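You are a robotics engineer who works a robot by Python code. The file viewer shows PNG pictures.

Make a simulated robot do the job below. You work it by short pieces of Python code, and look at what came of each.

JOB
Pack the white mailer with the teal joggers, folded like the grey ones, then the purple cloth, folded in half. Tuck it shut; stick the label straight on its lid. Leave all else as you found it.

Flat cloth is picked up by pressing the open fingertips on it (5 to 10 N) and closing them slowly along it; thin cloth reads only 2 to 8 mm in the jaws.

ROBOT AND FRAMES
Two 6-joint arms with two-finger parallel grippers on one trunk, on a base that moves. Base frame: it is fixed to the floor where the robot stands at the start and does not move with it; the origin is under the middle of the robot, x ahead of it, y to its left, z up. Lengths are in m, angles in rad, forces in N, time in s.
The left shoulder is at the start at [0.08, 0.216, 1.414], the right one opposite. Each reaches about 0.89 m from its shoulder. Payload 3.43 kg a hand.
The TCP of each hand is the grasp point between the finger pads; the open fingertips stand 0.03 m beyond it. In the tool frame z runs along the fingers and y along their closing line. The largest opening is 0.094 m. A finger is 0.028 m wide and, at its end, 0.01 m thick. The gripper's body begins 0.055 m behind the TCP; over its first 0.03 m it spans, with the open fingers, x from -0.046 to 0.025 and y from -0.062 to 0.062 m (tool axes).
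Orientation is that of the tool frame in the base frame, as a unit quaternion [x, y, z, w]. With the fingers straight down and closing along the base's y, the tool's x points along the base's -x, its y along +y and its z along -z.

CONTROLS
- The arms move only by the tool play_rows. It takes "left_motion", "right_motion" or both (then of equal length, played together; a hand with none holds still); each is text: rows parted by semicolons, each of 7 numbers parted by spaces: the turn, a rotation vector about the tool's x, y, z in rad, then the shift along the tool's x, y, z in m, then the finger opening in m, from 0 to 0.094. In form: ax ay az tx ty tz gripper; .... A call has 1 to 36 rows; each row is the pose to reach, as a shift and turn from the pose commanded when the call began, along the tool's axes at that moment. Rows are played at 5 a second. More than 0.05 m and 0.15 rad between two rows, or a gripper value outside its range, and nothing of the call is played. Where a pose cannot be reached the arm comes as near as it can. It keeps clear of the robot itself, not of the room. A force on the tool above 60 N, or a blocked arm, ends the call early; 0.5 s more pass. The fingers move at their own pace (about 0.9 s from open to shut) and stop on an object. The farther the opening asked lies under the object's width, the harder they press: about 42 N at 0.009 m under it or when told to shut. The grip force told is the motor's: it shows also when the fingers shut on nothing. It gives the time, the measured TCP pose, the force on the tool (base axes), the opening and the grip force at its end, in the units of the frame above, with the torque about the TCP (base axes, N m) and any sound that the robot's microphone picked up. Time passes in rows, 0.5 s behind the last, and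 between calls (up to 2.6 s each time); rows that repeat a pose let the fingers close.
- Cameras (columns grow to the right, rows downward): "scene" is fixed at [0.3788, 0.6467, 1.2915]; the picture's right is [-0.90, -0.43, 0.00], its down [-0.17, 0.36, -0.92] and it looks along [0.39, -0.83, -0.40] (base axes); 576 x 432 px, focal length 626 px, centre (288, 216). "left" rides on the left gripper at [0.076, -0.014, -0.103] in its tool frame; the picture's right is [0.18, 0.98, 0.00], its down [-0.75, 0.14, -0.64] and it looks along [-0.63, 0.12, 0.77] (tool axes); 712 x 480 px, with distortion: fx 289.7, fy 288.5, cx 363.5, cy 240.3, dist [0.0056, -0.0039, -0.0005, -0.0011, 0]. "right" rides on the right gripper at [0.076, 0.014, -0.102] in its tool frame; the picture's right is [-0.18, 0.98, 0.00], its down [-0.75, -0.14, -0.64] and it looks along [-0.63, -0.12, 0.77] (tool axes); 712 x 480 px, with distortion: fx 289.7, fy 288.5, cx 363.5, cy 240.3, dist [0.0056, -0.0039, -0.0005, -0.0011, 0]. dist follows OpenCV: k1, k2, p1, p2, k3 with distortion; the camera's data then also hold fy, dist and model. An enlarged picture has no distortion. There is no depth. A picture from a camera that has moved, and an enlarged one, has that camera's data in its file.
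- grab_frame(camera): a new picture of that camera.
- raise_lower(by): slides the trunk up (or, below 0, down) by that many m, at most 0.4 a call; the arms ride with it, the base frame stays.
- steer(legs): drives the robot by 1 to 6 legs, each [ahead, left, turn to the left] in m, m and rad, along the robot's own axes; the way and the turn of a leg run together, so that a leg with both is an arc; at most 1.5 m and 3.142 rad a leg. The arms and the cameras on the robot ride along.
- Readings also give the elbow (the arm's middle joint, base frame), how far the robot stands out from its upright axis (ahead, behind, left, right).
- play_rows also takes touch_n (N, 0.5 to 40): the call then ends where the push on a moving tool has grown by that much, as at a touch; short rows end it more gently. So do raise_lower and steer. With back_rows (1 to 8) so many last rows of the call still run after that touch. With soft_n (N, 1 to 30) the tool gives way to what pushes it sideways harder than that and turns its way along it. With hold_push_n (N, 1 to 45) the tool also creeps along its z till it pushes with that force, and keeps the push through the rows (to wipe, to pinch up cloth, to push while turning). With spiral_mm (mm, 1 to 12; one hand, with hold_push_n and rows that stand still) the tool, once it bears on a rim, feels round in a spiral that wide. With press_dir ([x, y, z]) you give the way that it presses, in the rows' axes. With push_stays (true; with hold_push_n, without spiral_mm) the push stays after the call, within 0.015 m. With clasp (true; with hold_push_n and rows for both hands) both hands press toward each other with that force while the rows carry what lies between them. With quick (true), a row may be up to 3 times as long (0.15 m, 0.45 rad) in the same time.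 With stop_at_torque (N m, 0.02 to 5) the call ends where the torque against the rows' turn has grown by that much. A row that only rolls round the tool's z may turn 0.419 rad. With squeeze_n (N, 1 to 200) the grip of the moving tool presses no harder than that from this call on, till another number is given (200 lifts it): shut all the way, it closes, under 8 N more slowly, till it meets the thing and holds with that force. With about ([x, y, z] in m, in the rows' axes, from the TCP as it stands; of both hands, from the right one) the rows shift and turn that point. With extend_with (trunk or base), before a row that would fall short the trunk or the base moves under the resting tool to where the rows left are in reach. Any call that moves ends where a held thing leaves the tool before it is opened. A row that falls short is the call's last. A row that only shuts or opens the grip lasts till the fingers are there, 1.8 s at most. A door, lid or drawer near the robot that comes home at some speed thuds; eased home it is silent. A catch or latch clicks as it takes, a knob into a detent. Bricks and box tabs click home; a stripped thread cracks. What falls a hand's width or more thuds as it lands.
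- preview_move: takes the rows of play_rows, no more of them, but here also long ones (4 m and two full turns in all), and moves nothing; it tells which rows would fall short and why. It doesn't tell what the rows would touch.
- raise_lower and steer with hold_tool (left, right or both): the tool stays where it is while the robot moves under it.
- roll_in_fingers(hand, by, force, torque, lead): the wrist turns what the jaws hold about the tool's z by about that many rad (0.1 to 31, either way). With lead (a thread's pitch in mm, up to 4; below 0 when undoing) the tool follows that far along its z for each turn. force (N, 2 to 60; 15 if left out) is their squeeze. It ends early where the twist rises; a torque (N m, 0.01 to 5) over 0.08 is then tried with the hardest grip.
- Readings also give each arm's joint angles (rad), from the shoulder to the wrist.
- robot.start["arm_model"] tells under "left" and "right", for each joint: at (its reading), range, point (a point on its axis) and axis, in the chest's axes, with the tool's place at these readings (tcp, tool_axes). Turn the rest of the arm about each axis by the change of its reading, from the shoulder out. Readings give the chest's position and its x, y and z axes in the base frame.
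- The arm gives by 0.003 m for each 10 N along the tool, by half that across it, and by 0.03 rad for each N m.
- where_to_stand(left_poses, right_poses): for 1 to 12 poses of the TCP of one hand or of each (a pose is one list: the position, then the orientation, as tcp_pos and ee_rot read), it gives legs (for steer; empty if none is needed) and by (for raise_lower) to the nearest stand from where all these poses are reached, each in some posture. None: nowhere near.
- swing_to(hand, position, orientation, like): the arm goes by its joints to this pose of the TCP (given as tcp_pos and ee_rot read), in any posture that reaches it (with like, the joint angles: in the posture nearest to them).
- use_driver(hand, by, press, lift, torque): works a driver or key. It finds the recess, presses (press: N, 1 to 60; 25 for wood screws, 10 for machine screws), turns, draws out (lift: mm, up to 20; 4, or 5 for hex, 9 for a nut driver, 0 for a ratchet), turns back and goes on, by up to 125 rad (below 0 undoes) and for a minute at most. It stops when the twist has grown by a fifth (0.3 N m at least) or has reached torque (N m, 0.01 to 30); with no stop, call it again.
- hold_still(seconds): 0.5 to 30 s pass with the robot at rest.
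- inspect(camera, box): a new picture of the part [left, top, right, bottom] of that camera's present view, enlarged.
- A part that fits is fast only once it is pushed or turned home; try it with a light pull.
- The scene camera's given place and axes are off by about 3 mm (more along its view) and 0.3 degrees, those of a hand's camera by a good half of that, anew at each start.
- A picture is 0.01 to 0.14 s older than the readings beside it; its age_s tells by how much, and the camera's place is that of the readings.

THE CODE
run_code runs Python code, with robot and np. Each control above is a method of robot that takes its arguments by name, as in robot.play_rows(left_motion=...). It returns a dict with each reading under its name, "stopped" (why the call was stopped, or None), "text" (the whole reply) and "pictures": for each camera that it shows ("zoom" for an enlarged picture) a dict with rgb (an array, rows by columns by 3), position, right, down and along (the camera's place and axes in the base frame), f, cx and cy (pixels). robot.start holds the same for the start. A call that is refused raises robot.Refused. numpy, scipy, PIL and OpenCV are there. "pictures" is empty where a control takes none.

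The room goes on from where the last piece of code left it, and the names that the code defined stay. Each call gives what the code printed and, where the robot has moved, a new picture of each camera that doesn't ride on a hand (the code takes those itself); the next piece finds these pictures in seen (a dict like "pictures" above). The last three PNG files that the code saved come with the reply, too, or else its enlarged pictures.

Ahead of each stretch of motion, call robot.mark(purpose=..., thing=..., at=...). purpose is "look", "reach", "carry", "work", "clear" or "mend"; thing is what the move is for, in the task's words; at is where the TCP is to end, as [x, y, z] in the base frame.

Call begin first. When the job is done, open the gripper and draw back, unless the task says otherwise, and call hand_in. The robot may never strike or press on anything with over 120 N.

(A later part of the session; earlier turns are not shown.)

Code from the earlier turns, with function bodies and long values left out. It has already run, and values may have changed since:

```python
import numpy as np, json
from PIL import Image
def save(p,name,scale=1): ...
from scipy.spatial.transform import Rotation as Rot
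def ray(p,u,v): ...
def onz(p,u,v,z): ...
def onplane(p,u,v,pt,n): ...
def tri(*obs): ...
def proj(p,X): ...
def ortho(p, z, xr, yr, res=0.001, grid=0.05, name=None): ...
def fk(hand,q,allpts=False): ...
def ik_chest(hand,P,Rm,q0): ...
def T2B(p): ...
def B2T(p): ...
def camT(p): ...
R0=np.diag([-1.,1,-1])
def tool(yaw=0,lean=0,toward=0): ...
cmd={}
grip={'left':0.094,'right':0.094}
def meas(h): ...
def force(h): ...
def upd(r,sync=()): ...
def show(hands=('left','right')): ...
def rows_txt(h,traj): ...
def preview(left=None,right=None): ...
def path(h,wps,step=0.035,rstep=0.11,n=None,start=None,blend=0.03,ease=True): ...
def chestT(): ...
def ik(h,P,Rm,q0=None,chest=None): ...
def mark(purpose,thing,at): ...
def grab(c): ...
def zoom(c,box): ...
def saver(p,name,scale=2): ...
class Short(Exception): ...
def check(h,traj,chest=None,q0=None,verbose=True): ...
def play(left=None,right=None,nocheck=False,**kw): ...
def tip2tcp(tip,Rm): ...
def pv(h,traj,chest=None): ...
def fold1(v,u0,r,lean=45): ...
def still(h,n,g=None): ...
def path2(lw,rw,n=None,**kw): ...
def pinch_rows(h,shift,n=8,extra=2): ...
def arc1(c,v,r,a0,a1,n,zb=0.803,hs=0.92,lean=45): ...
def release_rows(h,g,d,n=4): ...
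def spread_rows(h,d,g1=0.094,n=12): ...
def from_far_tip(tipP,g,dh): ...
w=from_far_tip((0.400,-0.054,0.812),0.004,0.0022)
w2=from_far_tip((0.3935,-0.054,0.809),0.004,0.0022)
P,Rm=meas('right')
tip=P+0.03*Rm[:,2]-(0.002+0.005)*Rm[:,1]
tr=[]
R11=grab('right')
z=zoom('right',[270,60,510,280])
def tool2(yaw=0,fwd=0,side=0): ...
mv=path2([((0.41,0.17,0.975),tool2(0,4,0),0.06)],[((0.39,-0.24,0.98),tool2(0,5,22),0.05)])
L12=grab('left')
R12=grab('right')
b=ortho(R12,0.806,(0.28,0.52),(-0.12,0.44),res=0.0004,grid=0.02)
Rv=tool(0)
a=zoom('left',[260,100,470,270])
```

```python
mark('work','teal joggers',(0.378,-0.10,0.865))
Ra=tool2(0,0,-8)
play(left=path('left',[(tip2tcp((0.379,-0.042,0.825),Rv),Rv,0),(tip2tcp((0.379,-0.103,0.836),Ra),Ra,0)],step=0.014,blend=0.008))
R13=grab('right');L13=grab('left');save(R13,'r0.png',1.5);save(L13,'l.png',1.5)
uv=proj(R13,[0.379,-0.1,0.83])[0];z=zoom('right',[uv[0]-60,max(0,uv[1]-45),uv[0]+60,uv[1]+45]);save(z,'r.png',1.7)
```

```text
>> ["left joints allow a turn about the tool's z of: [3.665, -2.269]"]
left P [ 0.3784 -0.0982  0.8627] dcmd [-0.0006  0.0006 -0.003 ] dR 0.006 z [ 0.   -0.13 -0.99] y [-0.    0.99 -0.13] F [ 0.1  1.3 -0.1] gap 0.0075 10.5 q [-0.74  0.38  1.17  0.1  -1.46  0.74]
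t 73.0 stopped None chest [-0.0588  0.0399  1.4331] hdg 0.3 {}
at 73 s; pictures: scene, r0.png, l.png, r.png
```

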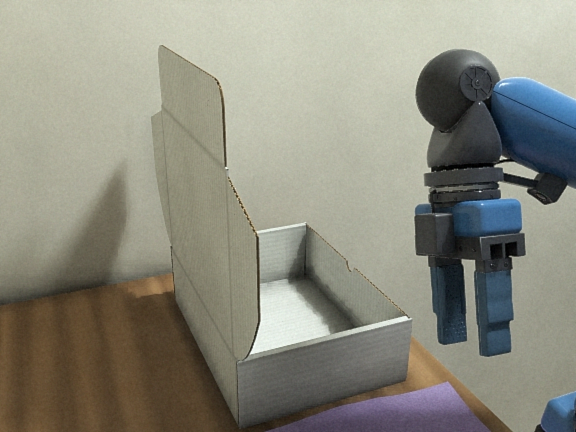

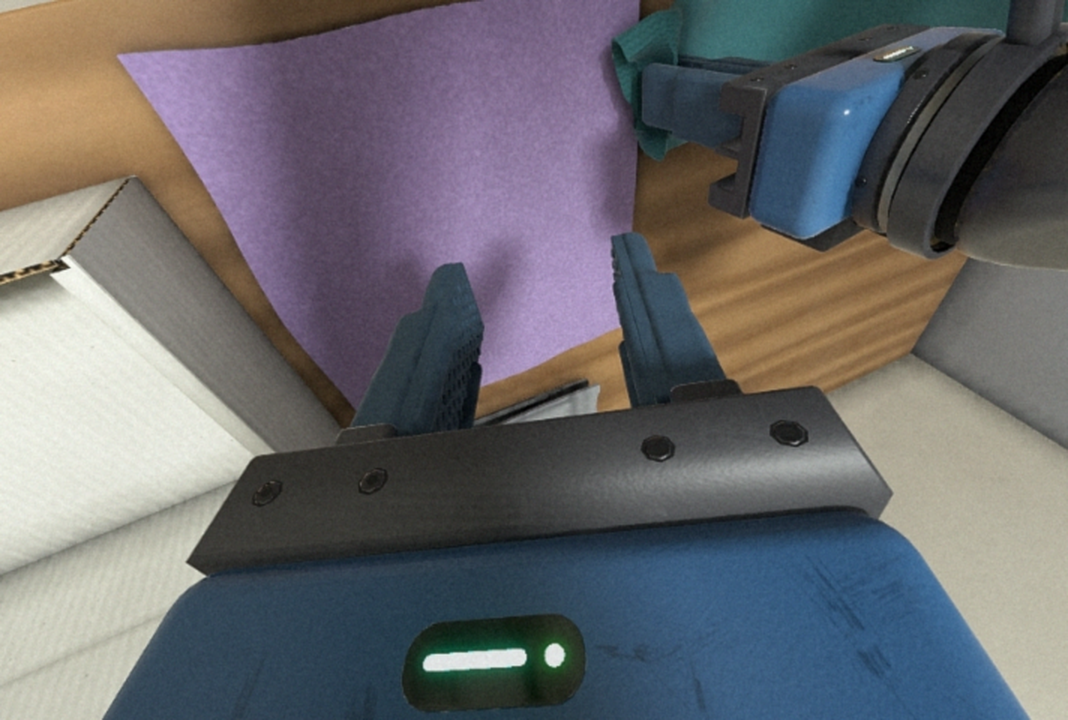

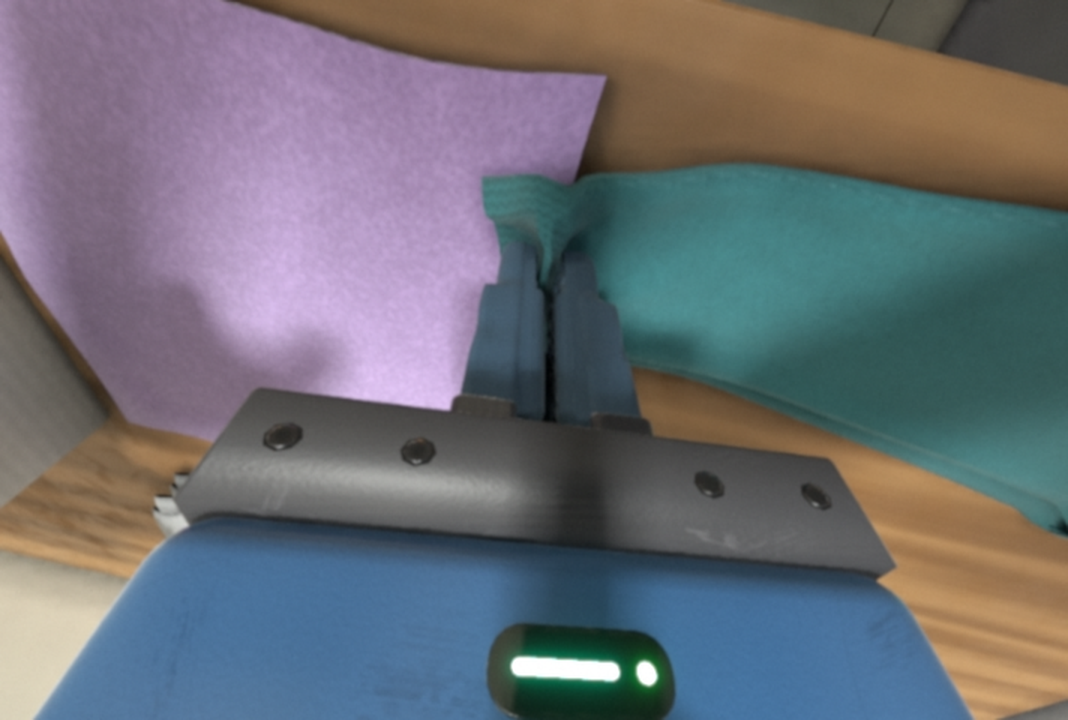

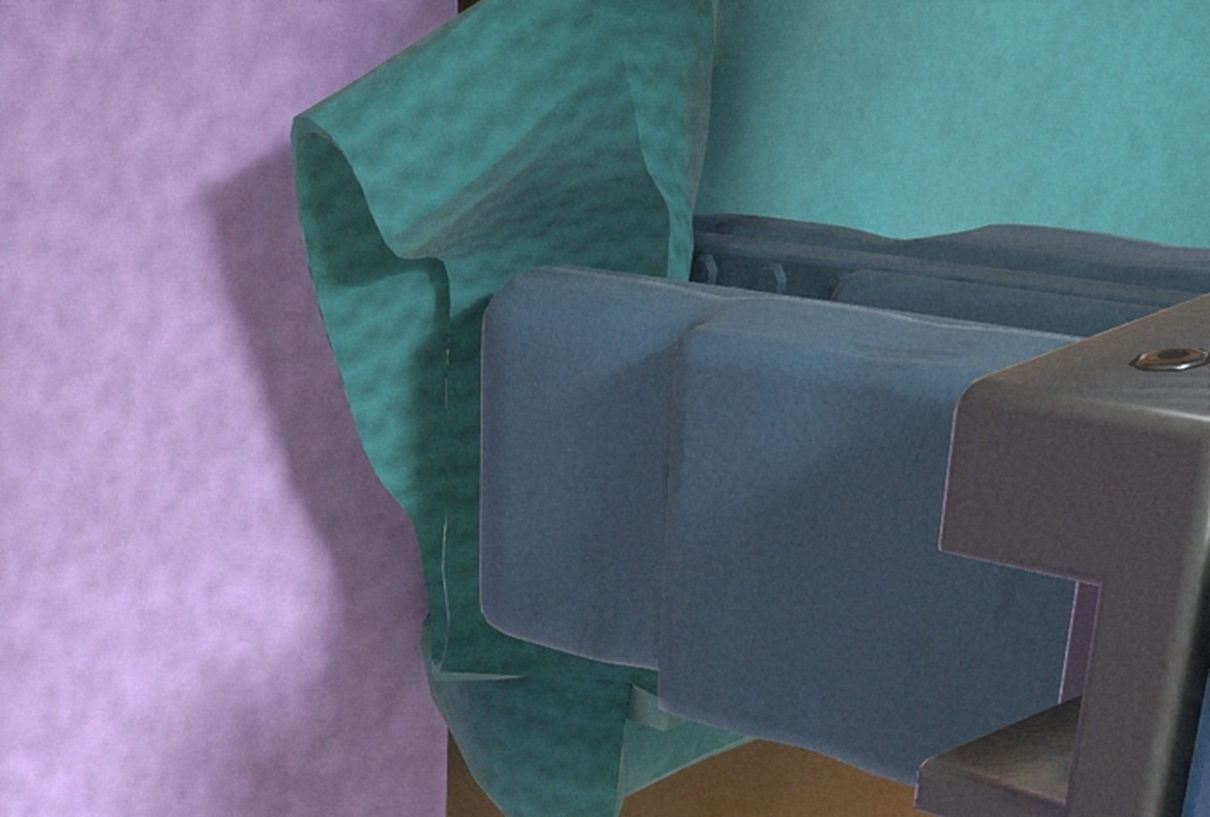

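```python
print('crotch',onz(L13,1062/1.5,525/1.5,0.806))
cmd['left']=meas('left')
def arc2(c,u,r,a0,a1,n,l0,l1,sgn=1,zb=0.806,hs=0.9,fwd=0):
    tr=[]
    for k,a in enumerate(np.linspace(a0,a1,n+1)[1:]):
        f=min(1,(k+1)/(0.85*n));ar=np.radians(a)
        Rm=tool2(0,fwd*np.sin(ar),-sgn*(l0+(l1-l0)*f))
        tr.append((tip2tcp((u,c-sgn*r*np.cos(ar),zb+hs*r*np.sin(ar)),Rm),Rm,0))
    return tr
tr=arc2(-0.010,0.379,0.093,20,160,14,8,42)
Re=tr[-1][1]
tr+=[(tip2tcp((0.379,0.080,0.827),Re),Re,0),(tip2tcp((0.379,0.081,0.821),Re),Re,0)]
check('left',tr);print(pv('left',tr))
mark('work','teal joggers',tr[-1][0])
play(left=tr)
R14=grab('right');L14=grab('left');save(R14,'r0.png',1.5);save(L14,'l.png',1.5)
a=ortho(L14,0.81,(0.28,0.52),(-0.12,0.44),res=0.0004,grid=0.02);b=ortho(R14,0.81,(0.28,0.52),(-0.12,0.44),res=0.0004,grid=0.02)
Image.fromarray(np.vstack([a,b])).save('o1.png')
```

```text
crotch [0.4618 0.1927 0.806 ]
left n 16 err 0.0000 margins [1.16 1.17 0.9  2.12 0.46 2.3 ] maxdq 0.09 elbow [0.06 0.16 1.07] [0.13 0.25 1.1 ]
every row is in reach
>> ["left joints allow a turn about the tool's z of: [2.967, -2.967]"]
left P [0.379  0.1016 0.8443] dcmd [-0.      0.0005  0.001 ] dR 0.005 z [-0.   -0.67 -0.75] y [-0.    0.75 -0.67] F [ 0.4  1.3 -0.5] gap 0.007 8.0 q [-0.05  0.03  1.42  0.73 -1.45 -0.04]
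t 76.6 stopped None chest [-0.0587  0.0398  1.4331] hdg 0.3 {}
at 77 s; pictures: scene, r0.png, l.png, o1.png
```

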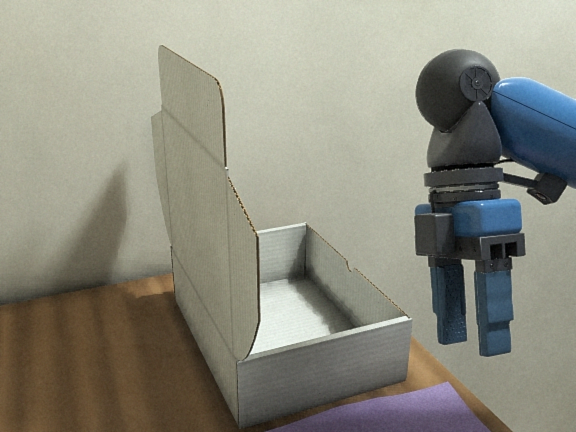

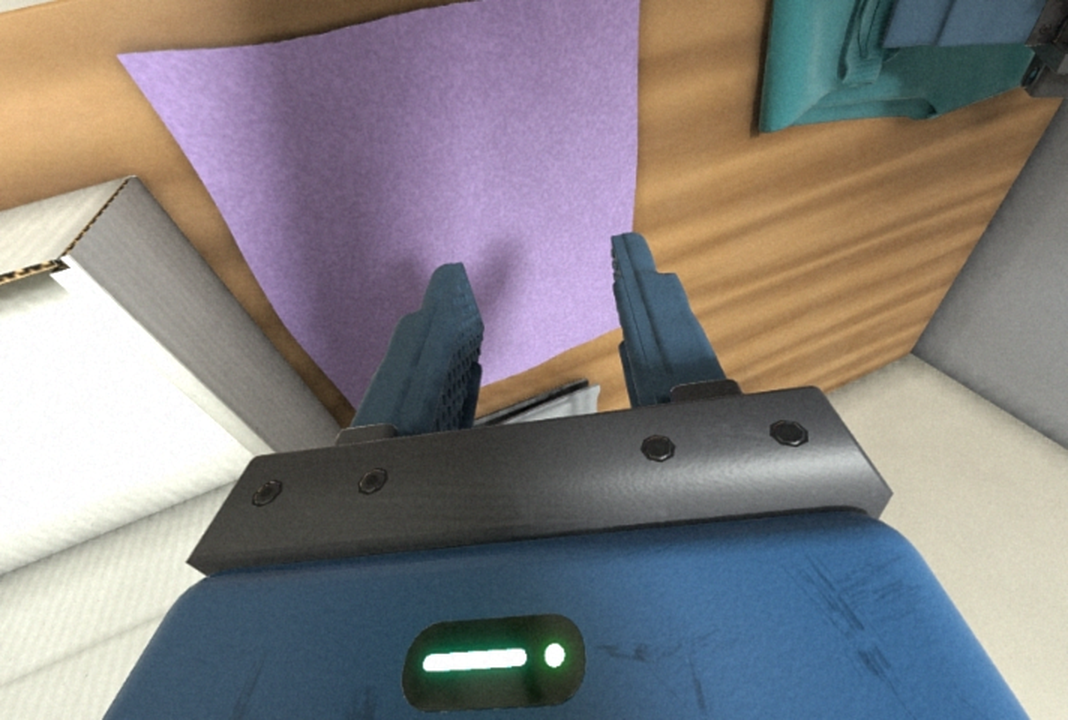

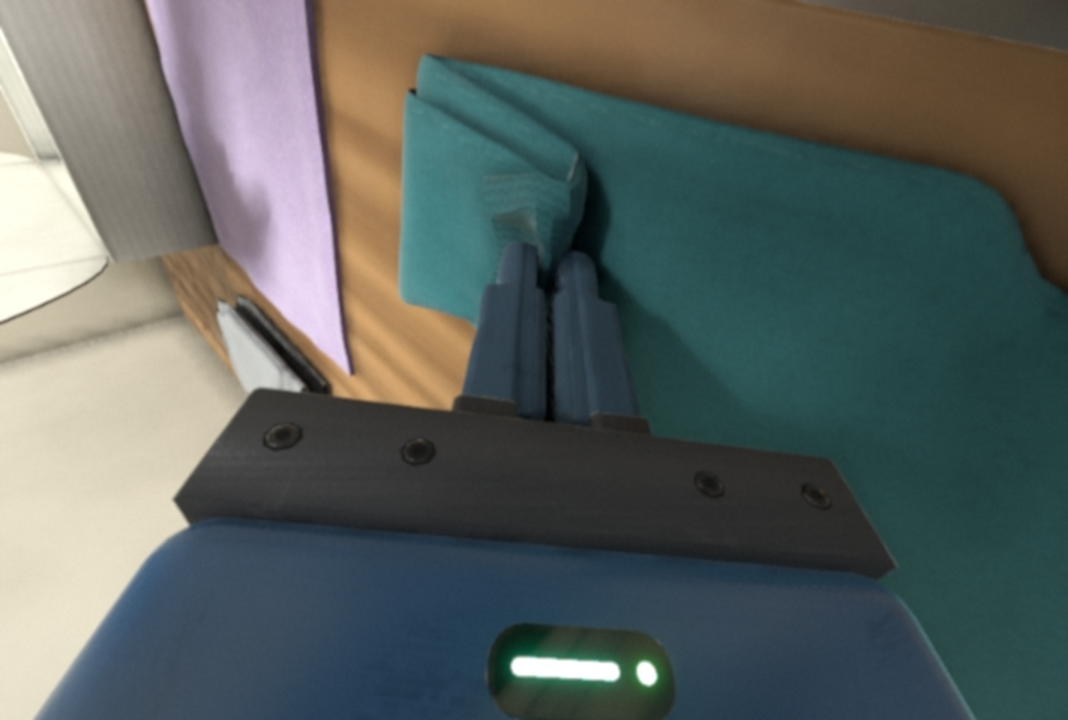

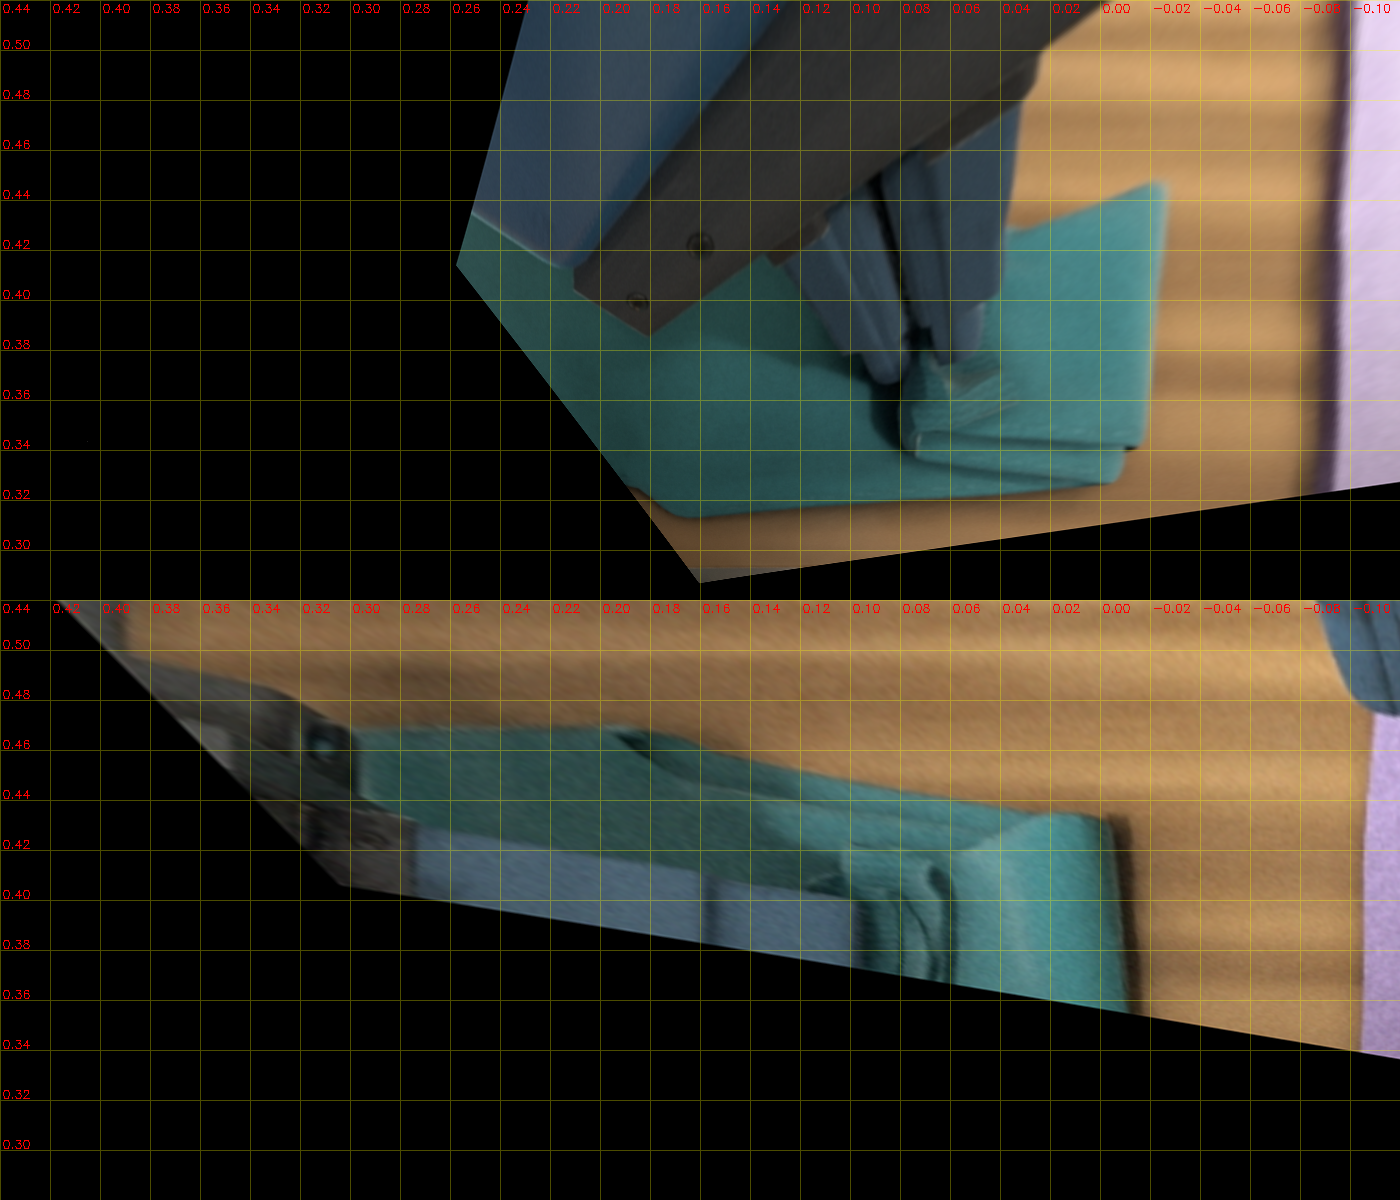

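```python
mark('clear','teal joggers',(0.379,0.04,0.865))
cmd['left']=meas('left');grip['left']=0.007
tr=release_rows('left',0.035,-Re[:,1],n=3)
Rq=tool2(0,0,8)
tr+=path('left',[(tr[-1][0]+[0,0.022,0.012],Re,0.035),((0.379,0.09,0.89),tool2(0,0,-20),0.02),((0.379,0.035,0.872),Rq,0.004)],start=tr[-1],step=0.022,blend=0.01)
play(left=tr)
R15=grab('right');L15=grab('left');z=zoom('left',[240,40,540,270]);save(z,'l.png',2)
uv=proj(R15,[0.379,0.07,0.82])[0];z=zoom('right',[uv[0]-60,max(0,uv[1]-45),uv[0]+60,uv[1]+55]);save(z,'r.png',1.5)
ortho(L15,0.812,(0.3,0.46),(-0.04,0.18),res=0.0002,grid=0.02,name='o1.png');
```

```text
>> ["left joints allow a turn about the tool's z of: [3.491, -2.269]"]
left P [0.3784 0.0346 0.8716] dcmd [-0.0006 -0.0004 -0.0004] dR 0.003 z [ 0.    0.14 -0.99] y [-0.    0.99  0.14] F [-0.2 -0.4 -0.5] gap 0.0035 0.1 q [-0.61  0.22  1.42 -0.12 -1.72  0.6 ]
t 80.1 stopped None chest [-0.0587  0.04    1.4331] hdg 0.3 {}
at 80 s; pictures: scene, l.png, r.png, o1.png
```

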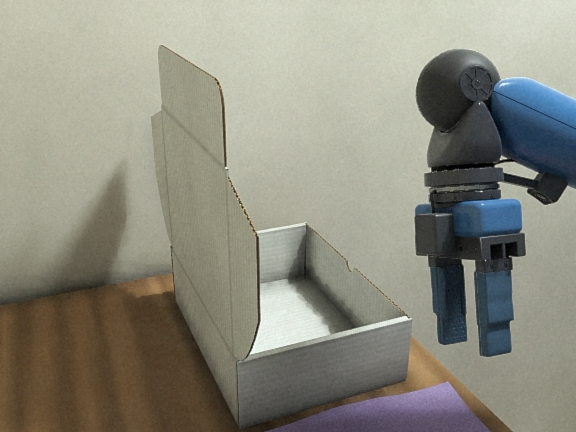

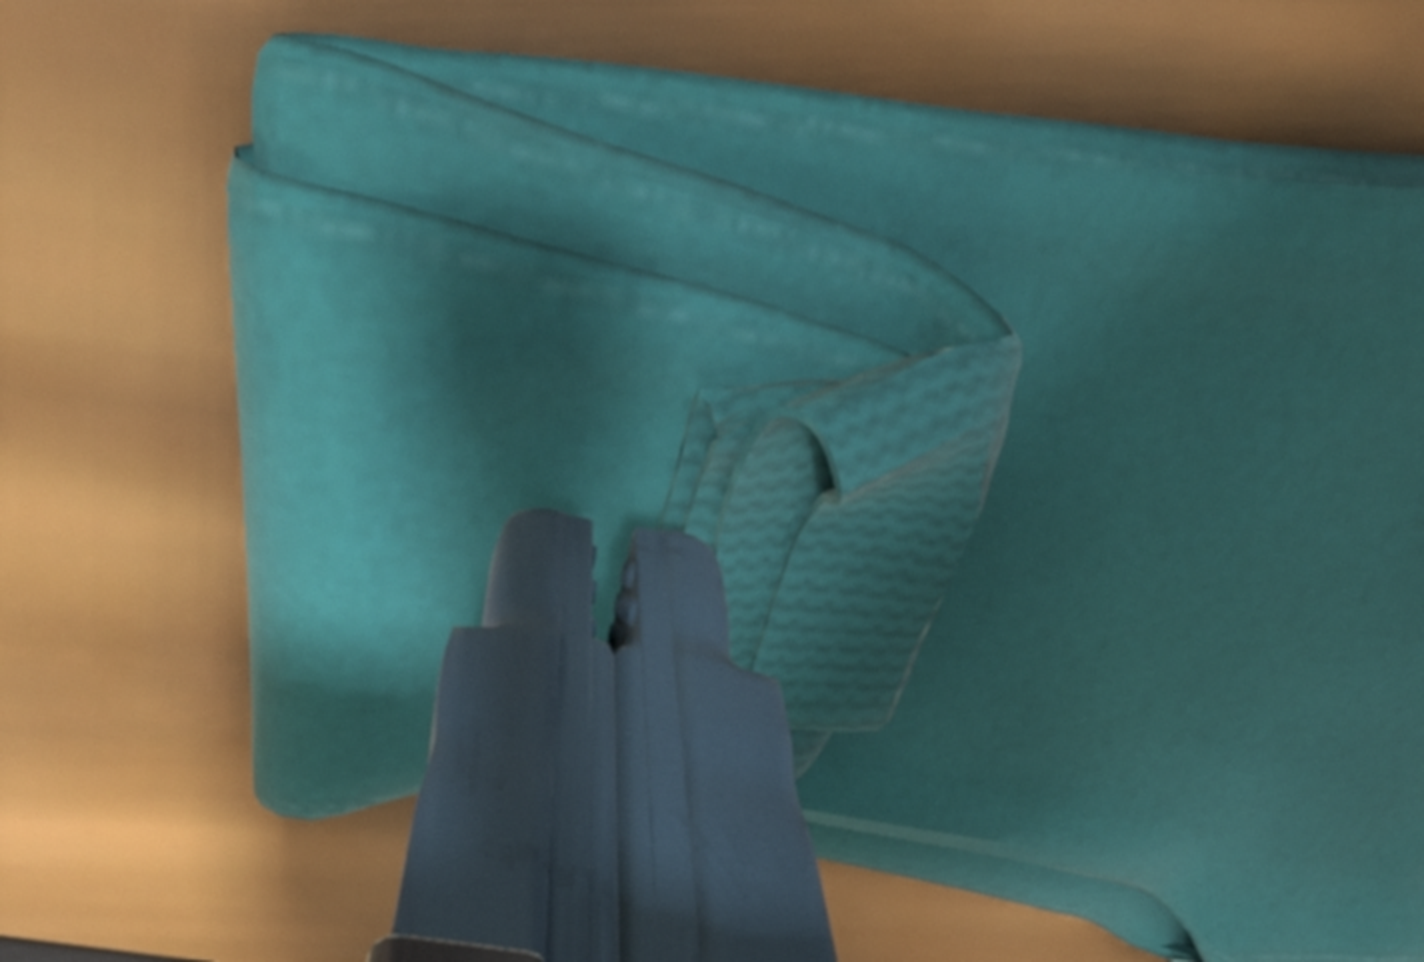

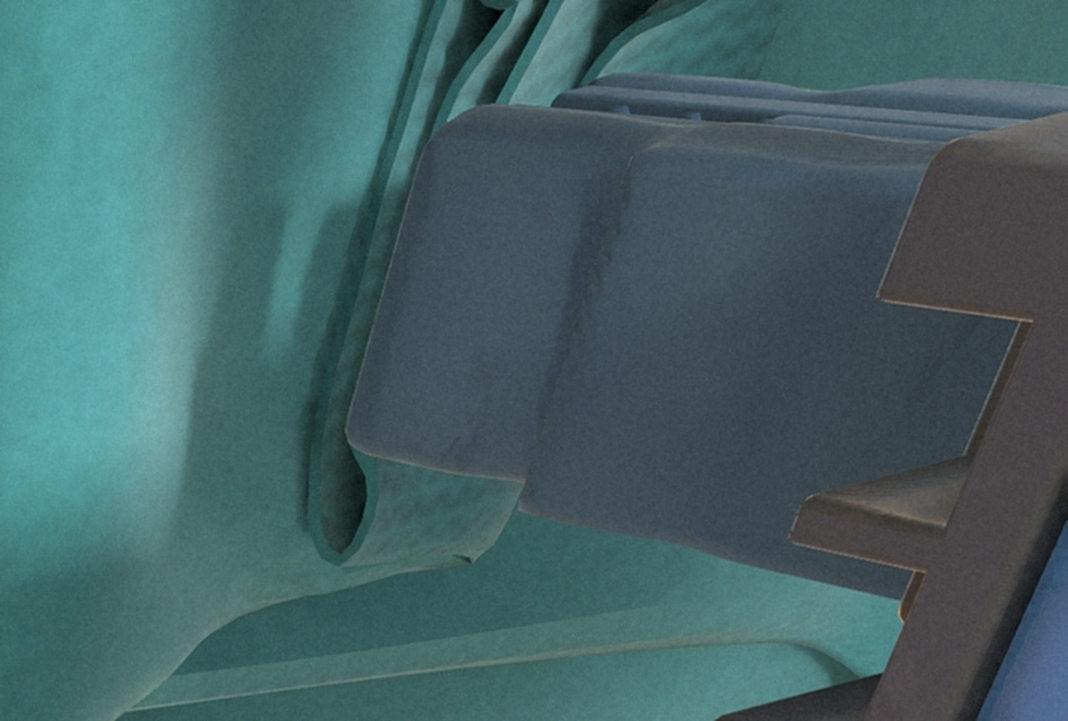

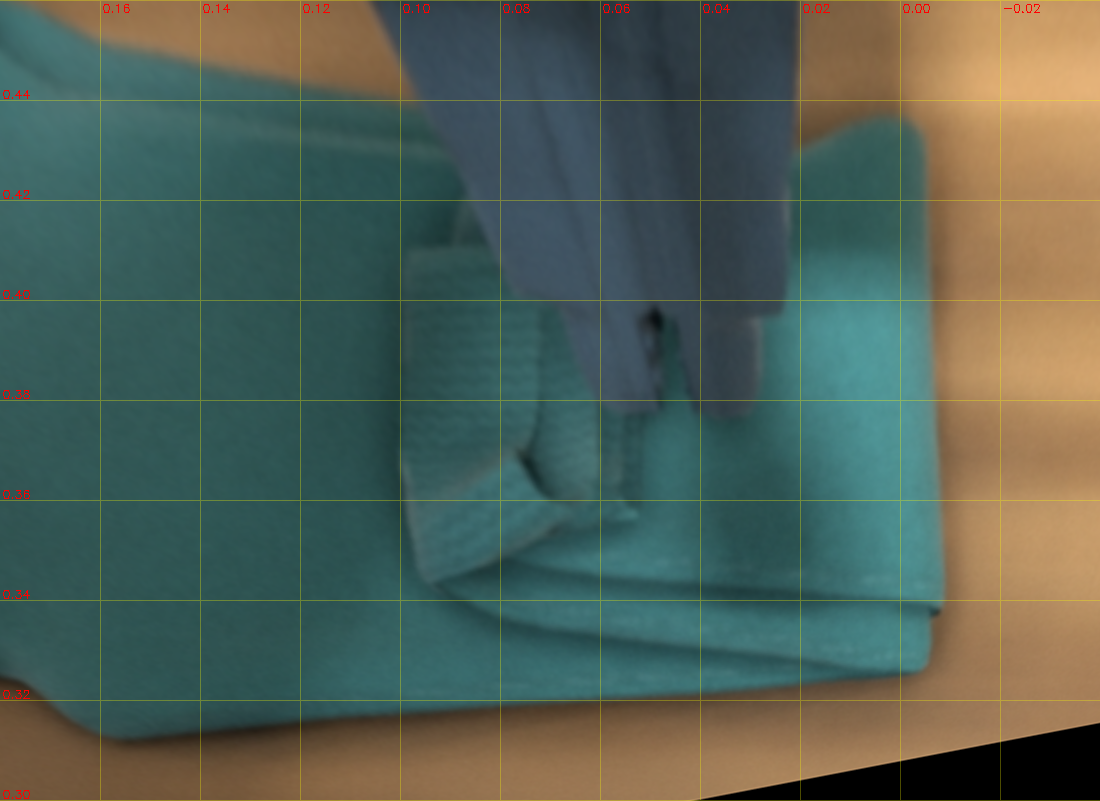

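```python
def pin_pose(tipP,g,dh,sgn=1,yaw=0):
    """pinning fingertip at tipP; the other finger sweeps toward sgn*v, dh higher"""
    Rm=tool2(yaw,0,sgn*np.degrees(np.arctan2(dh,g+0.01)))
    yv=Rm[:,1]*np.sign(Rm[1,1])*sgn
    return (np.array(tipP)-0.03*Rm[:,2]+(g/2+0.005)*yv,Rm,g)
def pin_spread(h,tipP,g1,sgn=1,dh=0.002,n=11,push=7,dh1=None):
    w=pin_pose(tipP,0.004,dh,sgn)
    play(**{h:path(h,[w],step=0.015)},quiet=True)
    play(**{h:still(h,6)},hold_push_n=push)
    P,Rm=meas(h);cmd[h]=(P,Rm)
    tip=P+0.03*Rm[:,2]-0.007*Rm[:,1]*np.sign(Rm[1,1])*sgn;print('tip',tip)
    tr=[]
    for k in range(1,n+2):
        g=0.004+(g1-0.004)*min(1,k/n);f=np.clip((k-0.8)/n,0,1);gl=0.004+(g1-0.004)*f
        a=pin_pose(tip,gl,dh if dh1 is None else dh+(dh1-dh)*f,sgn);tr.append((a[0],a[1],g))
    play(**{h:tr})
mark('work','teal joggers',(0.381,0.08,0.84))
pin_spread('left',(0.382,0.027,0.816),0.094)
L16=grab('left');z=zoom('left',[200,40,540,290]);save(z,'l.png',2)
ortho(L16,0.81,(0.3,0.48),(-0.04,0.22),res=0.00022,grid=0.02,name='o1.png');
```

```text
>> ['left_mean force: [0.21, -1.71, 2.04]', 'right_mean force: [2.25, 0.41, 0.63]', "left joints allow a turn about the tool's z of: [3.491, -2.269]"]
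left P [0.3821 0.0297 0.8384] dcmd [0. 0. 0.] dR 0.000 z [ 0.    0.14 -0.99] y [-0.    0.99  0.14] F [-2.9 -2.   6.3] gap 0.0035 0.0 q [-0.62  0.25  1.28 -0.11 -1.61  0.62]
t 82.8 stopped None chest [-0.0595  0.0397  1.4332] hdg 0.3 {}
tip [0.3822 0.0268 0.8077]
>> ["left joints allow a turn about the tool's z of: [3.316, -2.443]"]
left P [0.382  0.0777 0.8384] dcmd [-0.0002 -0.0005 -0.0003] dR 0.009 z [ 0.    0.01 -1.  ] y [0.01 1.   0.01] F [-1.3 -2.6  4.4] gap 0.094 0.1 q [-0.47  0.14  1.44 -0.01 -1.58  0.46]
t 85.7 stopped None chest [-0.0592  0.0397  1.4331] hdg 0.3 {}
at 86 s; pictures: scene, l.png, o1.png
```

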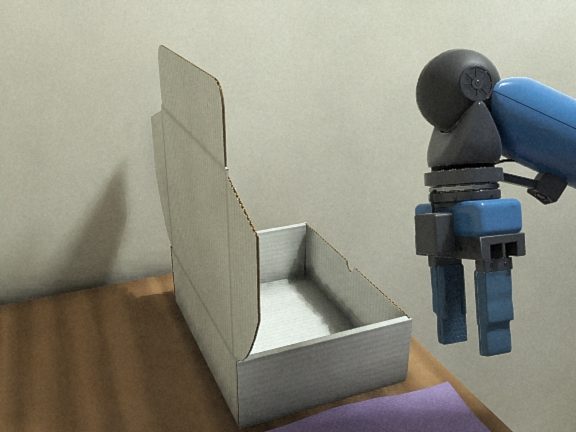

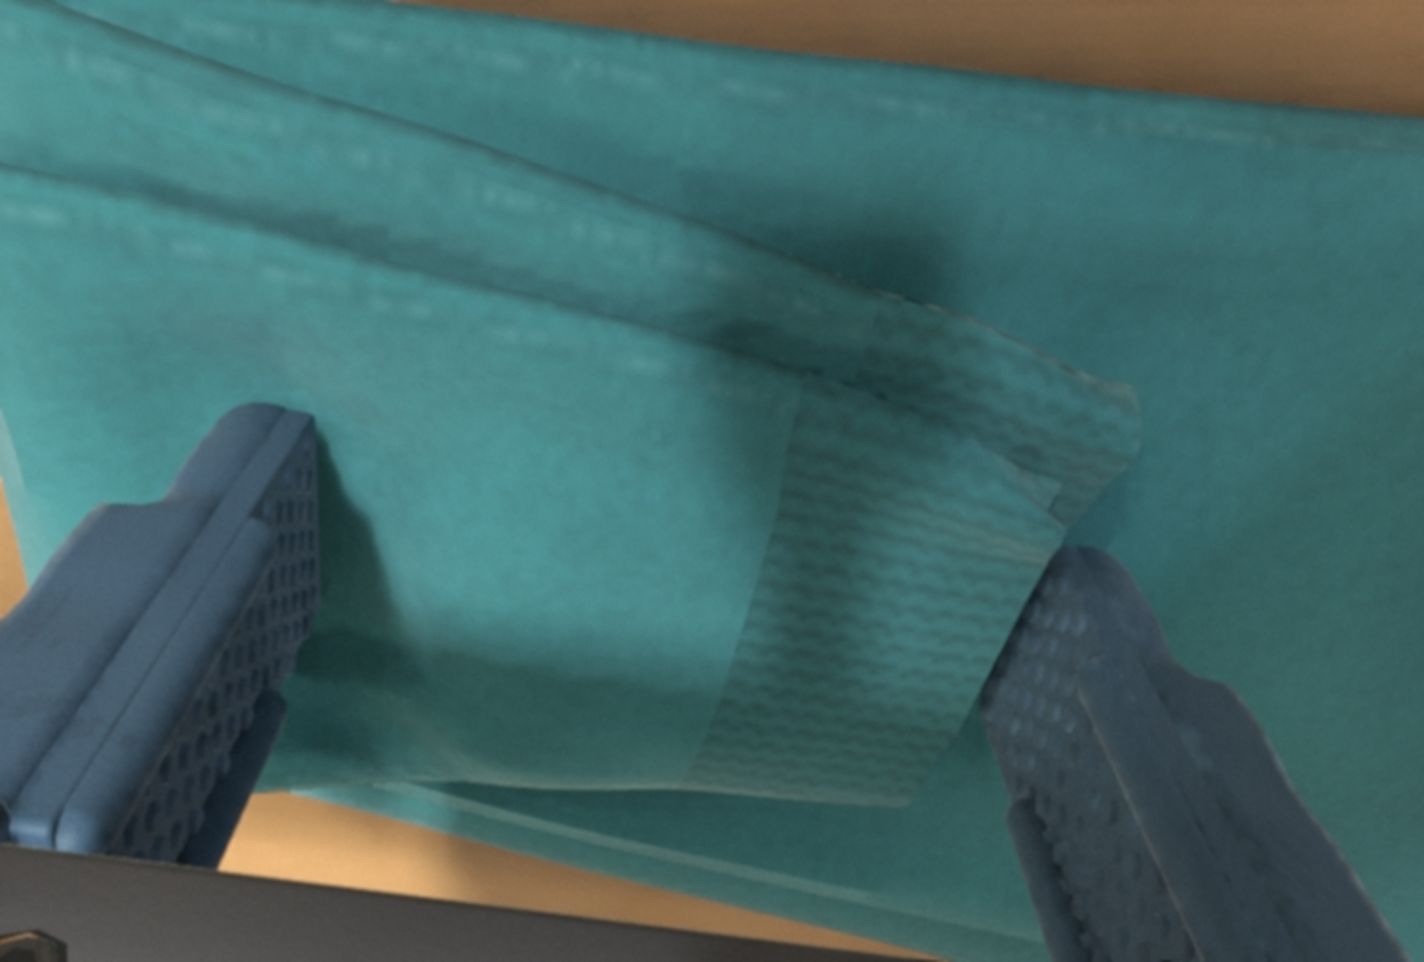

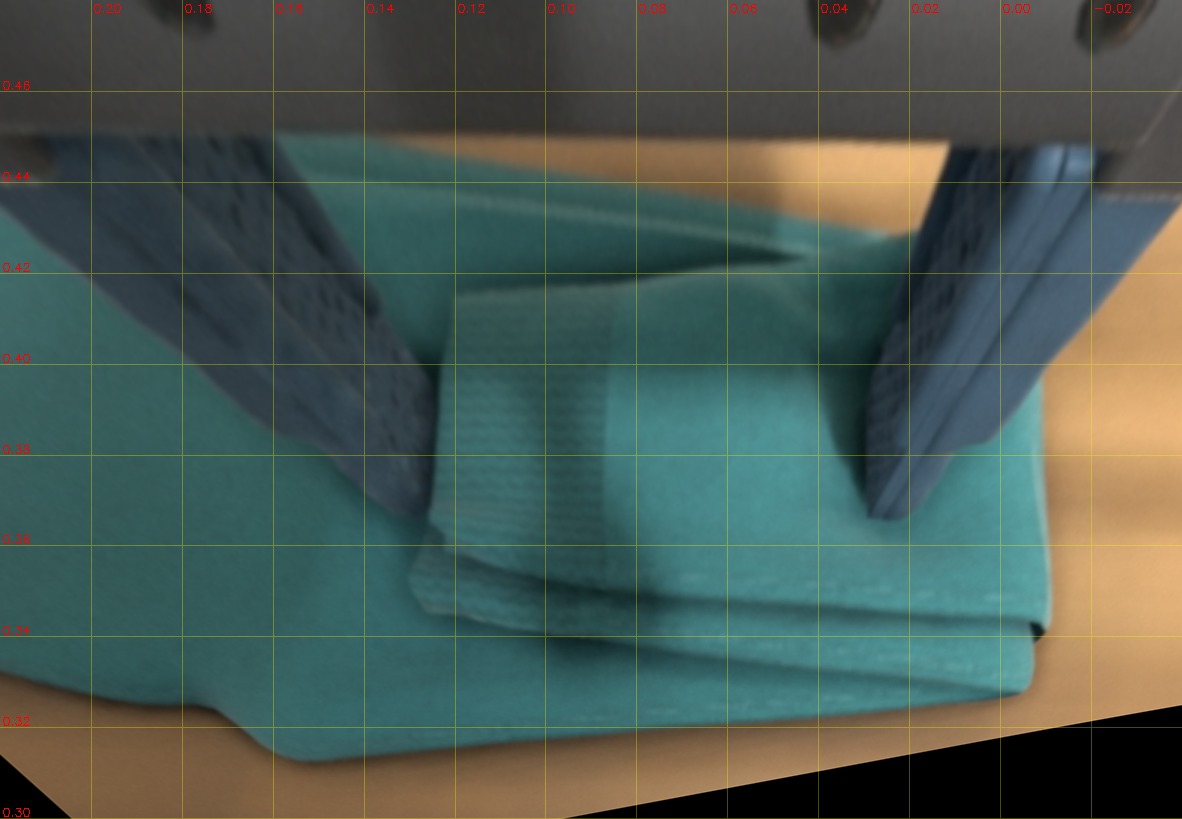

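```python
mark('reach','teal joggers',(0.417,0.305,0.835))
cmd['left']=meas('left');P,Rm=cmd['left']
play(left=path('left',[(P+[0,0,0.035],Rv,0.094),((0.40,0.2,0.9),Rv,0.06),((0.417,0.300,0.868),Rv,0.04)],step=0.03,blend=0.015))
L17=grab('left');save(L17,'l.png',1.5)
ortho(L17,0.806,(0.3,0.5),(0.12,0.42),res=0.00025,grid=0.02,name='o1.png');
```

```text
>> ["left joints allow a turn about the tool's z of: [2.793, -2.967]"]
left P [0.4166 0.3011 0.8681] dcmd [-0.0004  0.0011  0.0001] dR 0.009 z [-0.    0.01 -1.  ] y [-0.    1.    0.01] F [ 0.5 -1.2 -0.4] gap 0.0393 0.1 q [ 0.1   0.12  1.55 -0.01 -1.68 -0.11]
t 88.7 stopped None chest [-0.0588  0.04    1.4331] hdg 0.3 {}
at 89 s; pictures: scene, l.png, o1.png
```

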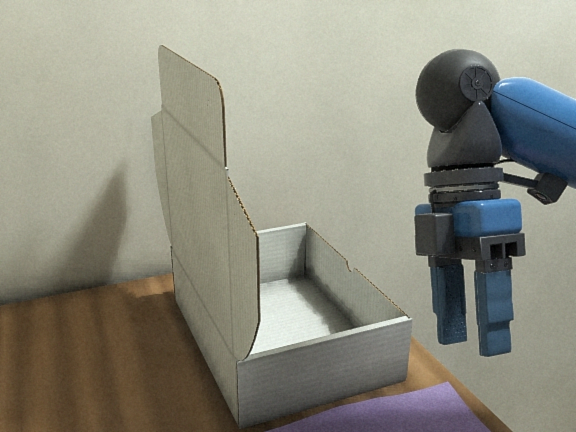

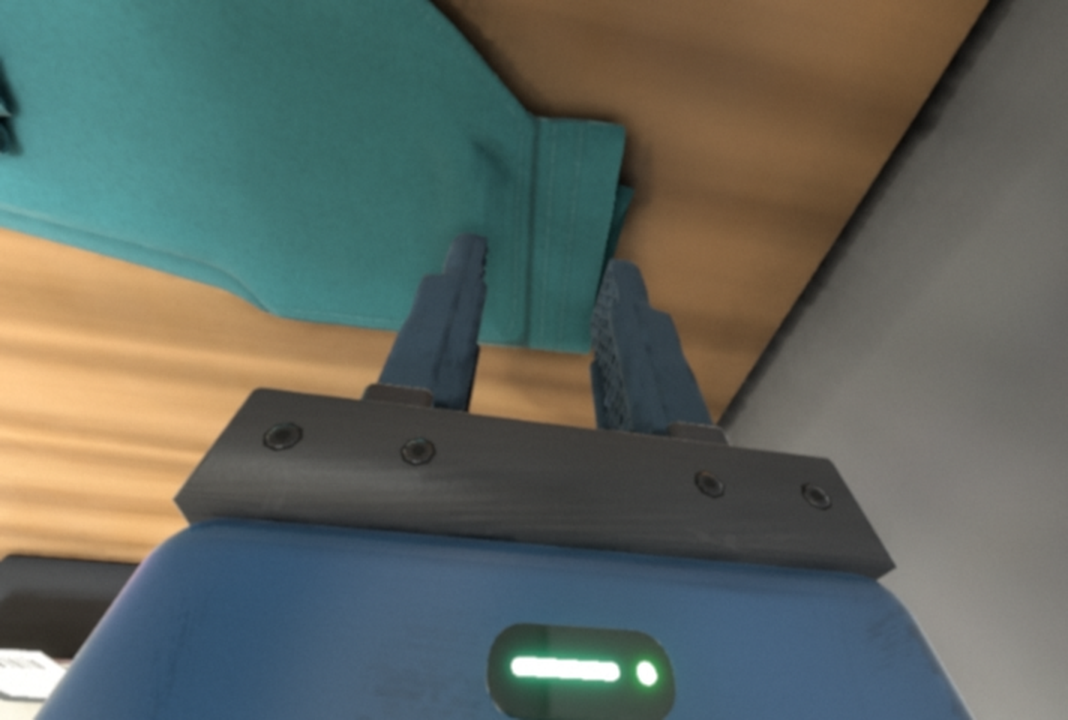

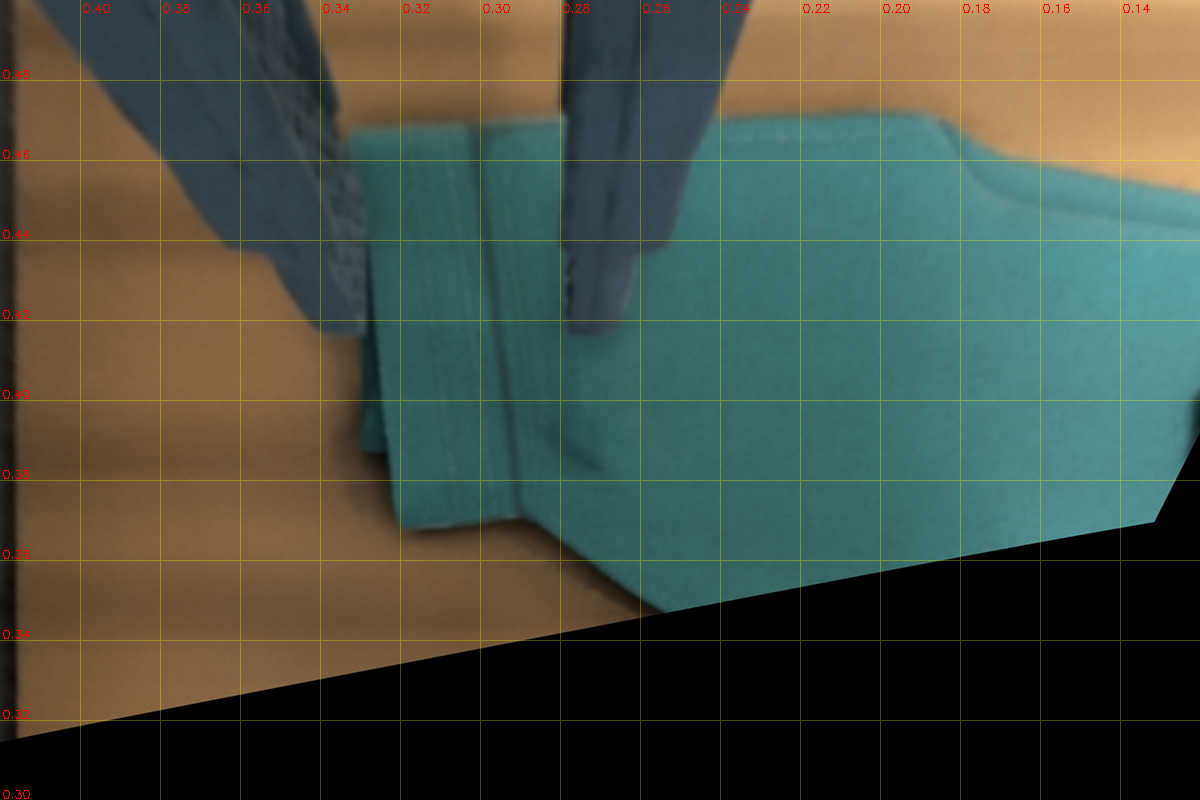

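```python
play(left=path('left',[((0.417,0.295,0.840),Rv,0.04)],step=0.015),quiet=True)
play(left=still('left',6),hold_push_n=7,quiet=True)
play(left=pinch_rows('left',(0,-0.012,0),n=8,extra=3),hold_push_n=7)
a=zoom('left',[250,60,490,270]);save(a,'l.png',1.5)
cmd['left']=meas('left');print(cmd['left'][0])
tr=arc2(0.149,0.418,0.130,0,160,18,0,28,sgn=-1,fwd=5,hs=0.88)
Re=tr[-1][1]
tr+=[(tip2tcp((0.418,0.028,0.832),Re),Re,0),(tip2tcp((0.418,0.027,0.824),Re),Re,0)]
check('left',tr);print(pv('left',tr))
```

```text
>> ['left_mean force: [-1.73, 0.31, 6.43]', 'right_mean force: [2.5, 0.31, 0.75]', "left joints allow a turn about the tool's z of: [2.793, -2.967]"]
left P [0.4172 0.2859 0.8348] dcmd [0. 0. 0.] dR 0.000 z [-0.    0.01 -1.  ] y [-0.    1.    0.01] F [-0.8  1.5  6.4] gap 0.0077 11.8 q [ 0.07  0.12  1.44 -0.01 -1.57 -0.07]
t 93.6 stopped None chest [-0.0594  0.04    1.4331] hdg 0.3 {}
[0.4172 0.2859 0.8348]
left n 20 err 0.0000 margins [1.15 1.24 0.76 2.43 0.08 2.25] maxdq 0.12 elbow [0.09 0.11 1.08] [0.18 0.26 1.14]
every row is in reach
at 94 s; pictures: scene, l.png
```

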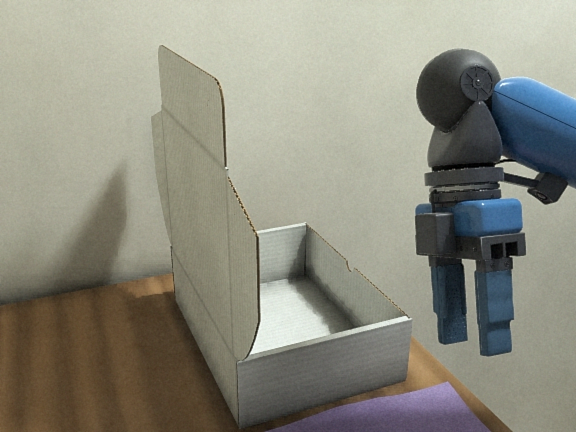

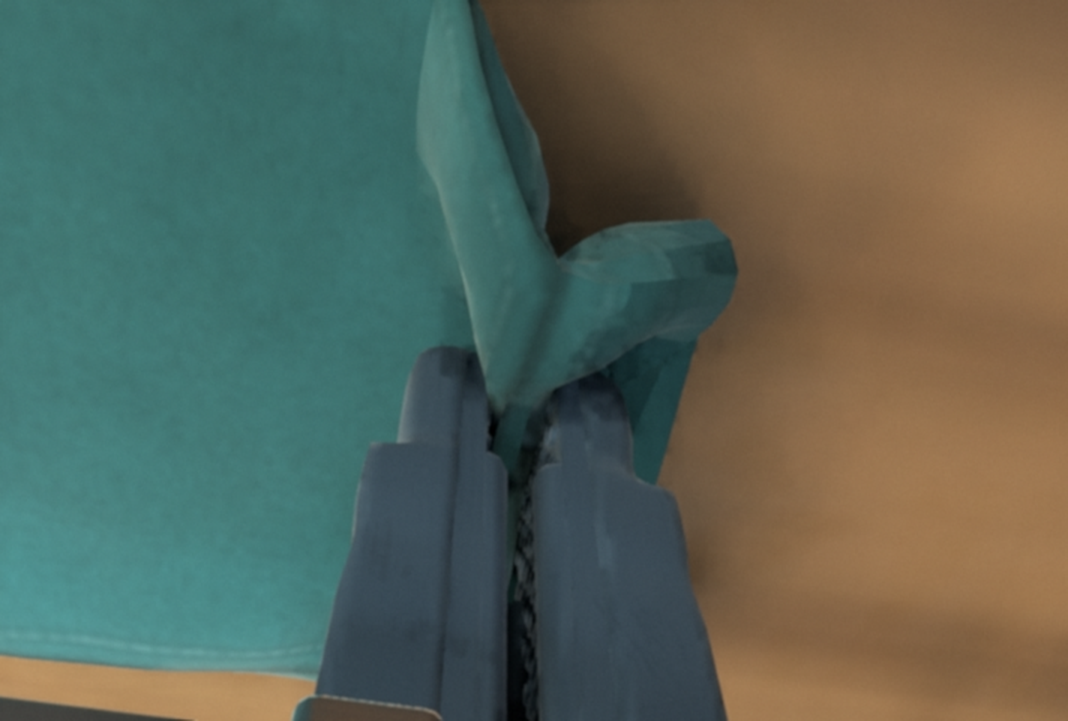

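```python
mark('work','teal joggers',tr[-1][0])
play(left=tr)
R18=grab('right');L18=grab('left');save(L18,'l.png',1.5)
uv=proj(R18,[0.40,0.04,0.82])[0];z=zoom('right',[uv[0]-90,max(0,uv[1]-65),uv[0]+90,uv[1]+65]);save(z,'r.png',1.7)
ortho(L18,0.815,(0.28,0.5),(-0.08,0.22),res=0.00025,grid=0.02,name='o1.png');
```

```text
>> ["left joints allow a turn about the tool's z of: [3.665, -2.094]"]
left P [0.4162 0.0116 0.8473] dcmd [-0.001  -0.0013 -0.0032] dR 0.003 z [ 0.02  0.47 -0.88] y [-0.01  0.88  0.47] F [-1.6 -2.6  0.5] gap 0.007 8.2 q [-0.72  0.54  0.78 -0.38 -1.63  0.76]
t 98.1 stopped None chest [-0.0589  0.0397  1.4331] hdg 0.3 {}
at 98 s; pictures: scene, l.png, r.png, o1.png
```

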